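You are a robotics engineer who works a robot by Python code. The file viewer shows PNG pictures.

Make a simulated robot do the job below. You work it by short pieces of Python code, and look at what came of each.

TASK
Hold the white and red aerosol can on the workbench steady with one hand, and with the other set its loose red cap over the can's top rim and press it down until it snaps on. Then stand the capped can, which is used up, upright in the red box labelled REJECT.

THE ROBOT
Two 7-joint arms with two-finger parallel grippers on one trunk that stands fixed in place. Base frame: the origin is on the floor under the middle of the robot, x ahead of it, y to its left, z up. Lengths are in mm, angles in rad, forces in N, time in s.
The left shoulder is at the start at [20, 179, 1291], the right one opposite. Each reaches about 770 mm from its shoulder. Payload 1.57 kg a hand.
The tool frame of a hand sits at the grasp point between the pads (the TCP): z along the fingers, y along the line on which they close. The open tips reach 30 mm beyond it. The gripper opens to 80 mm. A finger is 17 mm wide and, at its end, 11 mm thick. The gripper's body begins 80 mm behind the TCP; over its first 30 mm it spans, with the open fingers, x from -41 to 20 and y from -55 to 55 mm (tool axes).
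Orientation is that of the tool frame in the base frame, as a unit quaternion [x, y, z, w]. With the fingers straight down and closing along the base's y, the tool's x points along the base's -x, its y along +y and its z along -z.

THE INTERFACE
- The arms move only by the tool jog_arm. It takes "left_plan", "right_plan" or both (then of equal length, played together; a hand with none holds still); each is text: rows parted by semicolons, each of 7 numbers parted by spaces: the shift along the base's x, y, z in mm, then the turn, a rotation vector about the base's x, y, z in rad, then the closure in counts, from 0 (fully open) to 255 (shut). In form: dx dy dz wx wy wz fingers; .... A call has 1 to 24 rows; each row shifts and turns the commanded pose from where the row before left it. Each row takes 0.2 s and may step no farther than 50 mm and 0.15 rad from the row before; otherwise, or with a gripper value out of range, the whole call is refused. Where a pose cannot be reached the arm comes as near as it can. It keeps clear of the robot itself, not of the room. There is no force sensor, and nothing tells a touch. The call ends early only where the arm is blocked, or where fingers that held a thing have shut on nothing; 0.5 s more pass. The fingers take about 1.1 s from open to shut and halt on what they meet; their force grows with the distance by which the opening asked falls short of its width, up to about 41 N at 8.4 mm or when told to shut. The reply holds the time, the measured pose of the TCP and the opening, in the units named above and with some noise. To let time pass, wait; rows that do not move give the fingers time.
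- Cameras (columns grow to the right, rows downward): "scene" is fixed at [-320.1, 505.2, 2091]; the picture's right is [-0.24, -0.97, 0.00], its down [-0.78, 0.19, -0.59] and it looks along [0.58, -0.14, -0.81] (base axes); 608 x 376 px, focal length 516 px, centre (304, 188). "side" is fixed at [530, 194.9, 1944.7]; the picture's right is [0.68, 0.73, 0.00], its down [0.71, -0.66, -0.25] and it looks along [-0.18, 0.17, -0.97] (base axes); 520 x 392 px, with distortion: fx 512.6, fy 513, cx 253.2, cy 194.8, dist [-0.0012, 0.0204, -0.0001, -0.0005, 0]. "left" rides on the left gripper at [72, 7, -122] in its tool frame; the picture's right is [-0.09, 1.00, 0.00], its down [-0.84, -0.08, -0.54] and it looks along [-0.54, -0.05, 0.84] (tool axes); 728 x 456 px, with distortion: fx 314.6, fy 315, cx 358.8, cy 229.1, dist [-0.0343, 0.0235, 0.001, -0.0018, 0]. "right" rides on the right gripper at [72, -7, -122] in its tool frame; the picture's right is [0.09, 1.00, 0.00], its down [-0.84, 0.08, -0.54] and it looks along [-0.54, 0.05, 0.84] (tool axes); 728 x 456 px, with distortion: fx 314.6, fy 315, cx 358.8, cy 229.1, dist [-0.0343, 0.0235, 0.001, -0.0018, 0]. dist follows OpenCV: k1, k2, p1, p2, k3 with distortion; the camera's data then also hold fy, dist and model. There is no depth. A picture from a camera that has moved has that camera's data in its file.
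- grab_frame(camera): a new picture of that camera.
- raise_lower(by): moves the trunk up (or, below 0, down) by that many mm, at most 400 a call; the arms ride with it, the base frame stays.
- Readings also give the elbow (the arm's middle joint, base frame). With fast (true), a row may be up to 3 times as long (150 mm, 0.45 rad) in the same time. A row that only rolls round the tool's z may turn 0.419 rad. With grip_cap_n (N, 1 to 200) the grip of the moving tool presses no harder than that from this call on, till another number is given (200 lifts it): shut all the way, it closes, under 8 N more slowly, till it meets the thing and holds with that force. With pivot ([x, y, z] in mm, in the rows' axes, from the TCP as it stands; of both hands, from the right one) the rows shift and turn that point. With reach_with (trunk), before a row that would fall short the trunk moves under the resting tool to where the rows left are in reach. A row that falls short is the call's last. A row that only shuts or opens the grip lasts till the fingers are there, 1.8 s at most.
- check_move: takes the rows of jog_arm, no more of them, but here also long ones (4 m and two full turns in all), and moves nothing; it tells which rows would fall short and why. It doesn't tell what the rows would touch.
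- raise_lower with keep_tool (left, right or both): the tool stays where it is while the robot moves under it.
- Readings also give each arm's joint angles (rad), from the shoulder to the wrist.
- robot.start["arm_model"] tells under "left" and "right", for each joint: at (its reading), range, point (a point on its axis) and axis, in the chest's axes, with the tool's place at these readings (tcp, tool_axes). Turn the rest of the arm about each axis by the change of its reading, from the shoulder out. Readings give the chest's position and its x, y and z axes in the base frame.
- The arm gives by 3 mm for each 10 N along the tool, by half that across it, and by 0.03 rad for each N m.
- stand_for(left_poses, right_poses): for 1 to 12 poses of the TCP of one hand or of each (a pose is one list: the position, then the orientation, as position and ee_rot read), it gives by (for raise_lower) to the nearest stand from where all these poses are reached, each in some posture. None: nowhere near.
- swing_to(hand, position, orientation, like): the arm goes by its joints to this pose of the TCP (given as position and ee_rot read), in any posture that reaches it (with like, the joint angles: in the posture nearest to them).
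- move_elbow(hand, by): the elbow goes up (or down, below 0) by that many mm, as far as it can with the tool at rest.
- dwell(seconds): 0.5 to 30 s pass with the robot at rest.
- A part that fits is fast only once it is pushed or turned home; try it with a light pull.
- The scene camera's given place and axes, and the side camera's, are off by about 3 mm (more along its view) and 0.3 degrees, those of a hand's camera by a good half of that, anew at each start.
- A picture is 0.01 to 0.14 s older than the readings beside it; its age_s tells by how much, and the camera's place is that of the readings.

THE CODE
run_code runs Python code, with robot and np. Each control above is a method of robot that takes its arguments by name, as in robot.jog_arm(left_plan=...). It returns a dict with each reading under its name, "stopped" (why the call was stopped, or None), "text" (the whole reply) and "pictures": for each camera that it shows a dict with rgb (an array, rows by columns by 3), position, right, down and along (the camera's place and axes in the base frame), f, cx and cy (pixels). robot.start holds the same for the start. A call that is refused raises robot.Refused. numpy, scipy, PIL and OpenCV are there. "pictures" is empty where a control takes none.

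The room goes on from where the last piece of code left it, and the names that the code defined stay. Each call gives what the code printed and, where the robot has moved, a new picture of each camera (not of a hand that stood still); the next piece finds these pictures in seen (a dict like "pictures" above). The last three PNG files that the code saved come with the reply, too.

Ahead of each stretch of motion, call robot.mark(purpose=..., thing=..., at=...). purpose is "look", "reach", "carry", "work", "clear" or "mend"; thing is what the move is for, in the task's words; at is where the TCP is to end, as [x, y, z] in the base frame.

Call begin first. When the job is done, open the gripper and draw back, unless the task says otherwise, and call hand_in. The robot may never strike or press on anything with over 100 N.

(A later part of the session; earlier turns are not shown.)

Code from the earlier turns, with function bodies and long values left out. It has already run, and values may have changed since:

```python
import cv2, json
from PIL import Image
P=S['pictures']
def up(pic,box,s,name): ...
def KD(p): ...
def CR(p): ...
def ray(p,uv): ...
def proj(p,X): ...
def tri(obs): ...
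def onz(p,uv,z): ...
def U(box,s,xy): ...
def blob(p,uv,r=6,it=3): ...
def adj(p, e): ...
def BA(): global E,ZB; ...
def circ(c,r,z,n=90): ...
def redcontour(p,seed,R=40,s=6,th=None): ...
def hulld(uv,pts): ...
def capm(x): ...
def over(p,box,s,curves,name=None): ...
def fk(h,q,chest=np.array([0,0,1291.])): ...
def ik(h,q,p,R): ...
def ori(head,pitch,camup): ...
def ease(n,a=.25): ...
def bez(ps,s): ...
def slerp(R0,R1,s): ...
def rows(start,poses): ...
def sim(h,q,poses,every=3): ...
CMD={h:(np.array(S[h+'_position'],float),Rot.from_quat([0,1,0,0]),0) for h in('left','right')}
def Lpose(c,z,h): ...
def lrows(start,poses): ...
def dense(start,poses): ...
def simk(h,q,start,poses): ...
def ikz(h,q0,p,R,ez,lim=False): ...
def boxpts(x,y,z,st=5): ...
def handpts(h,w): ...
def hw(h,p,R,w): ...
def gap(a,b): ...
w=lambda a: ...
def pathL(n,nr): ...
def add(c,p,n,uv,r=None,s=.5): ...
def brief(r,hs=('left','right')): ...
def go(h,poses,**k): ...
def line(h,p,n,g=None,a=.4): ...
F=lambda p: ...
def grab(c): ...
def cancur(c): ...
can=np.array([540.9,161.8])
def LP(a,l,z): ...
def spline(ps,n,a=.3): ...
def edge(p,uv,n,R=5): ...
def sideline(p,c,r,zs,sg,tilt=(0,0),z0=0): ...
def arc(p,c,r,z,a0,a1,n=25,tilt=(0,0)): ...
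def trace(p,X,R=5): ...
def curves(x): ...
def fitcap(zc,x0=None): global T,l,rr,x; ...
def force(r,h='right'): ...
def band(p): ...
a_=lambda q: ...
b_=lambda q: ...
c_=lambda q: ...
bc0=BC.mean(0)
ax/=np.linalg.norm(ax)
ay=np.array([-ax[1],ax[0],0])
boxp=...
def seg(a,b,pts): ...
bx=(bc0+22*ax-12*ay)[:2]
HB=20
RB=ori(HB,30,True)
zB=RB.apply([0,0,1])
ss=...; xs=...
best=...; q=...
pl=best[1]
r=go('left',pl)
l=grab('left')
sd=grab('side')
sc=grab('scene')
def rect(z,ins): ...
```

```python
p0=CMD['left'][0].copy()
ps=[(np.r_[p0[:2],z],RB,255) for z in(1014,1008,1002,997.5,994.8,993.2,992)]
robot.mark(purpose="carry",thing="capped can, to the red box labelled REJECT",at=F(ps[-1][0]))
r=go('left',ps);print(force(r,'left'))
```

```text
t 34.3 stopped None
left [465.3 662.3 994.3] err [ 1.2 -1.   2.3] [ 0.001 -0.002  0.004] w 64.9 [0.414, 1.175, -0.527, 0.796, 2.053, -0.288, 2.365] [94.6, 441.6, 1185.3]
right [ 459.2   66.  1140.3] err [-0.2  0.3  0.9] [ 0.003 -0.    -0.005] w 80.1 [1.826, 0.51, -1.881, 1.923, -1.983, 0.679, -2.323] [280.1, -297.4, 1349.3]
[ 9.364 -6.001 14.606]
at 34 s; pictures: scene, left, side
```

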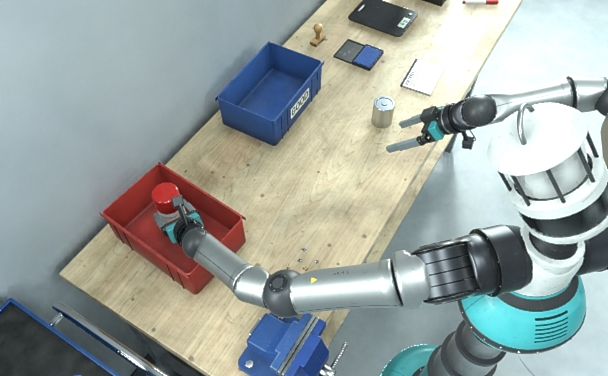

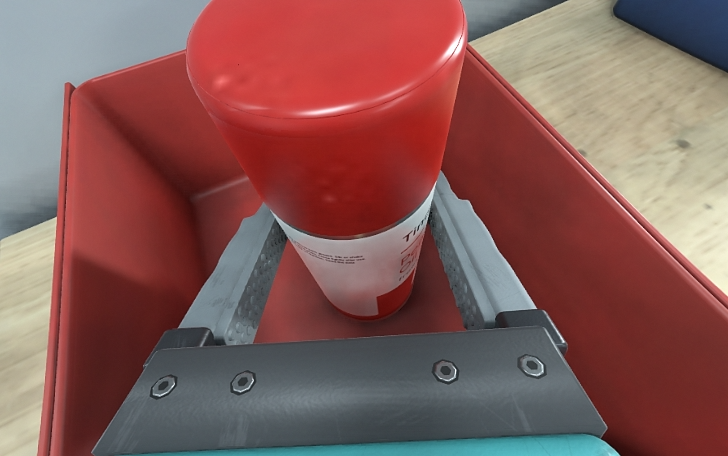

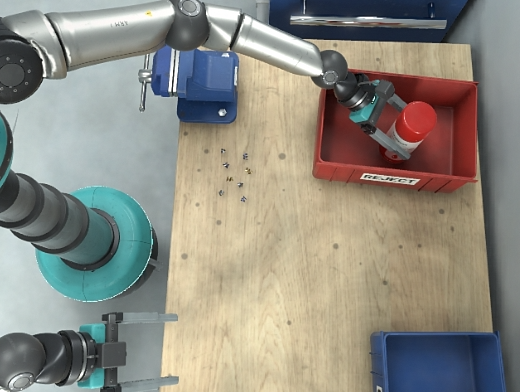

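```python
hB=np.array([np.cos(np.radians(HB)),np.sin(np.radians(HB)),0])
p1=CMD['left'][0]+[.5,-.5,1.5];pE=p1-125*hB+[0,0,140]
ps=[(p1,RB,255),(p1,RB,0)]+[(bez([p1,p1-70*hB+[0,0,55],pE],s),RB,0) for s in ease(9,.45)]
cp=np.concatenate([circ(bx+[1,-1],32.5,z,60) for z in np.arange(904,1080,4)])
G=np.array([(gap(boxp,hw('left',p,RB,80))[0],gap(cp,hw('left',p,RB,80))[0]) for p,_,_ in ps]);print(G.T)
t=robot.check_move(left_plan=rows(CMD['left'],ps))['text'];print(t)
assert t.startswith('every') and G.min()>5
robot.mark(purpose="clear",thing="capped can",at=F(pE))
r=go('left',ps)
l=grab('left');sd=grab('side');sc=grab('scene')
c=bx+[1,-1];cur=[circ(c,32,904.5),circ(c,32,1030.5),circ(c,32.3,1076)]
over(sd,(300,55,490,205),6,cur,'a.png');over(sc,(90,150,260,305),6,cur,'b.png')
d=np.abs(cv2.GaussianBlur(sc['rgb'],(0,0),1).astype(int)-cv2.GaussianBlur(P['scene']['rgb'],(0,0),1)).max(2)
Image.fromarray(cv2.resize(np.clip(d*3,0,255).astype(np.uint8),None,fx=2,fy=2)).save('c.png')
```

```text
[[23.9 23.9 24.8 27.4 30.6 38.1 49.6 62.  78.6 91.5 96.3]
 [ 6.9  6.9  7.   6.9  8.  17.2 31.8 48.6 68.6 83.7 89.2]]
every row is in reach
t 39.2 stopped None
left [ 347.2  619.8 1133.2] err [ 0.1 -0.2 -0.3] [ 0.001 -0.002  0.004] w 80.1 [0.45, 0.504, 1.169, 1.702, 0.552, -1.599, 2.429] [136.7, 345.2, 1079.3]
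right [ 459.1   66.2 1140.2] err [-0.3  0.5  0.8] [ 0.003 -0.    -0.005] w 80.1 [1.826, 0.51, -1.883, 1.923, -1.984, 0.677, -2.321] [280.1, -297.4, 1349.3]
at 39 s; pictures: scene, left, side, a.png, b.png, c.png
```

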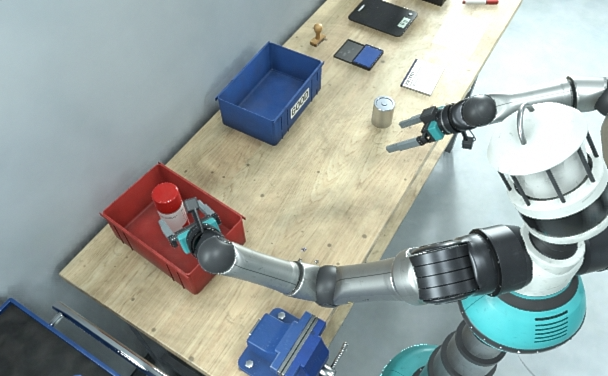

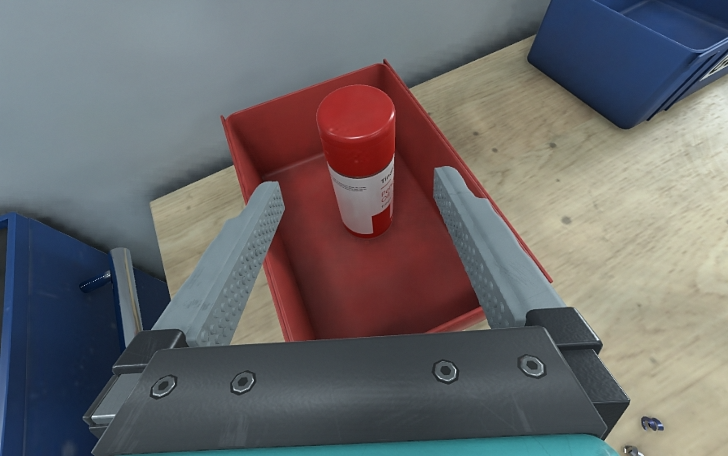

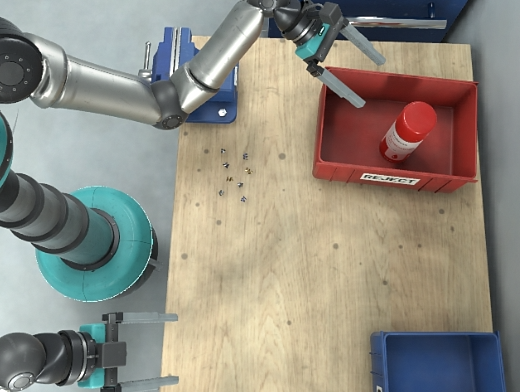

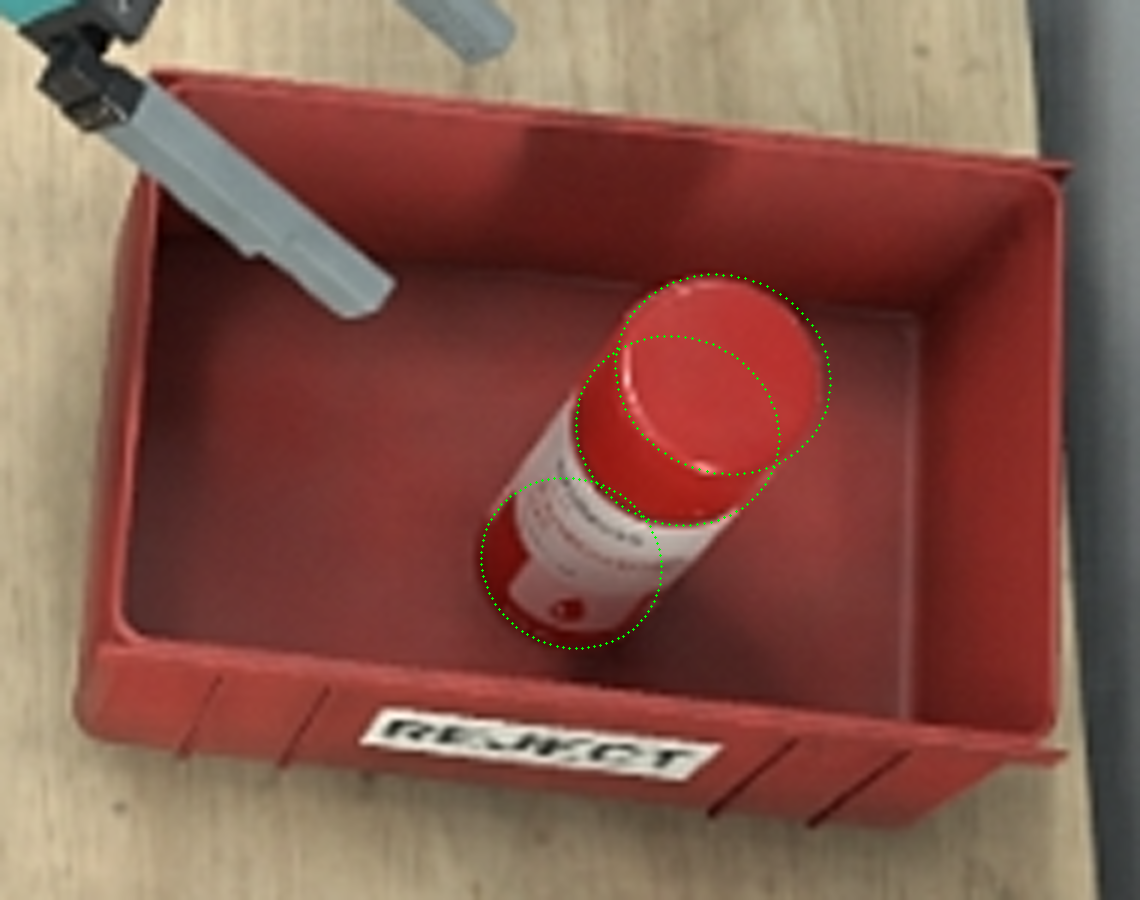

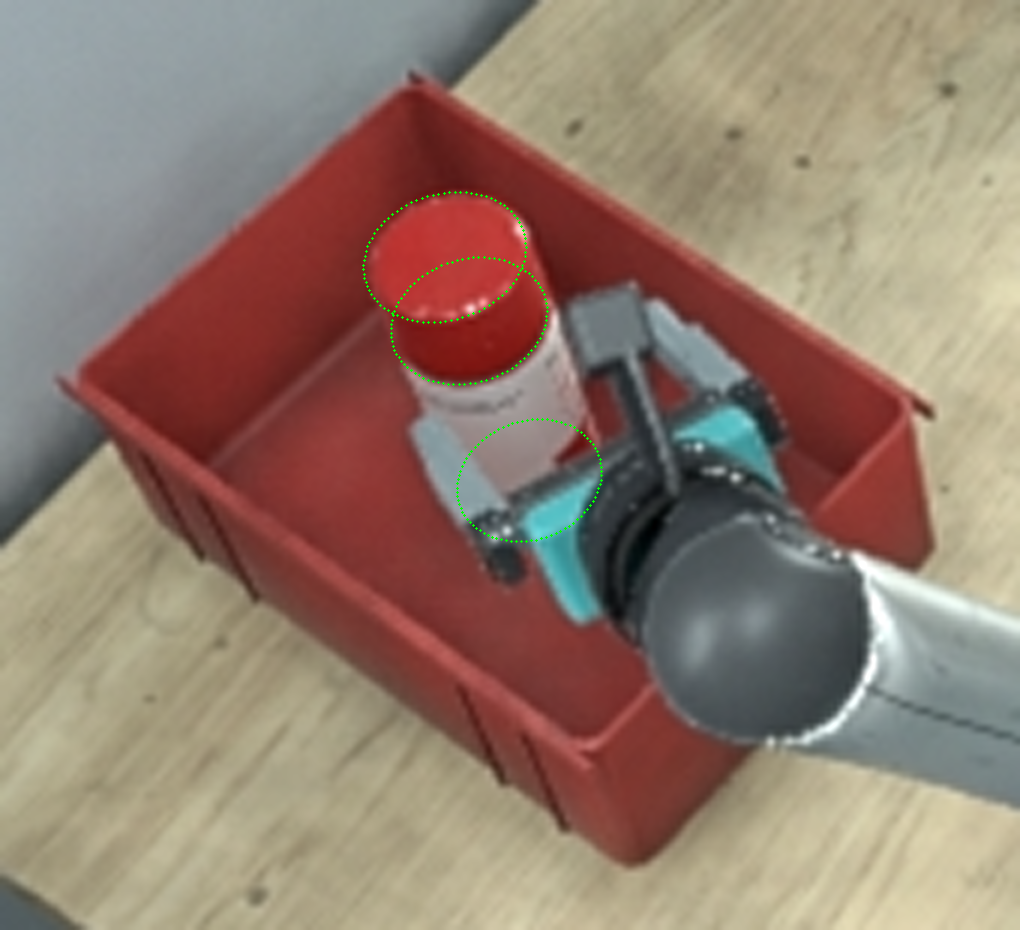

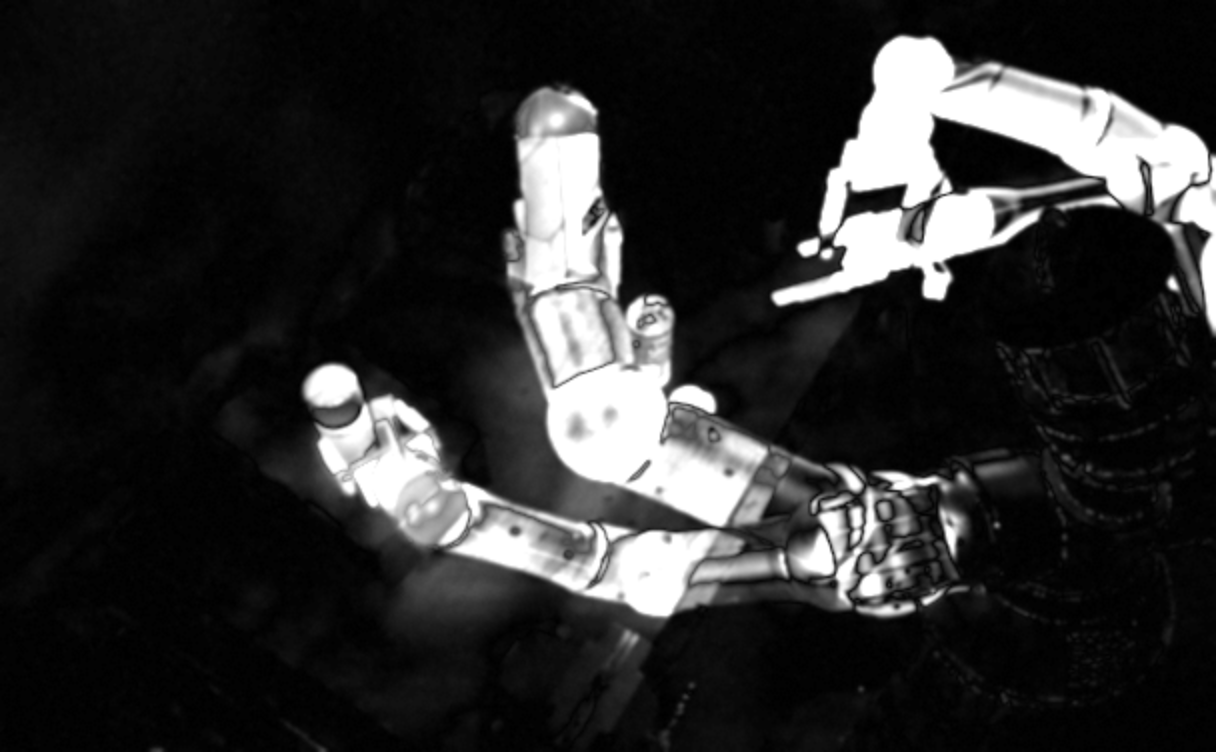

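Request:
hand_in()

```text
Handed in.
```

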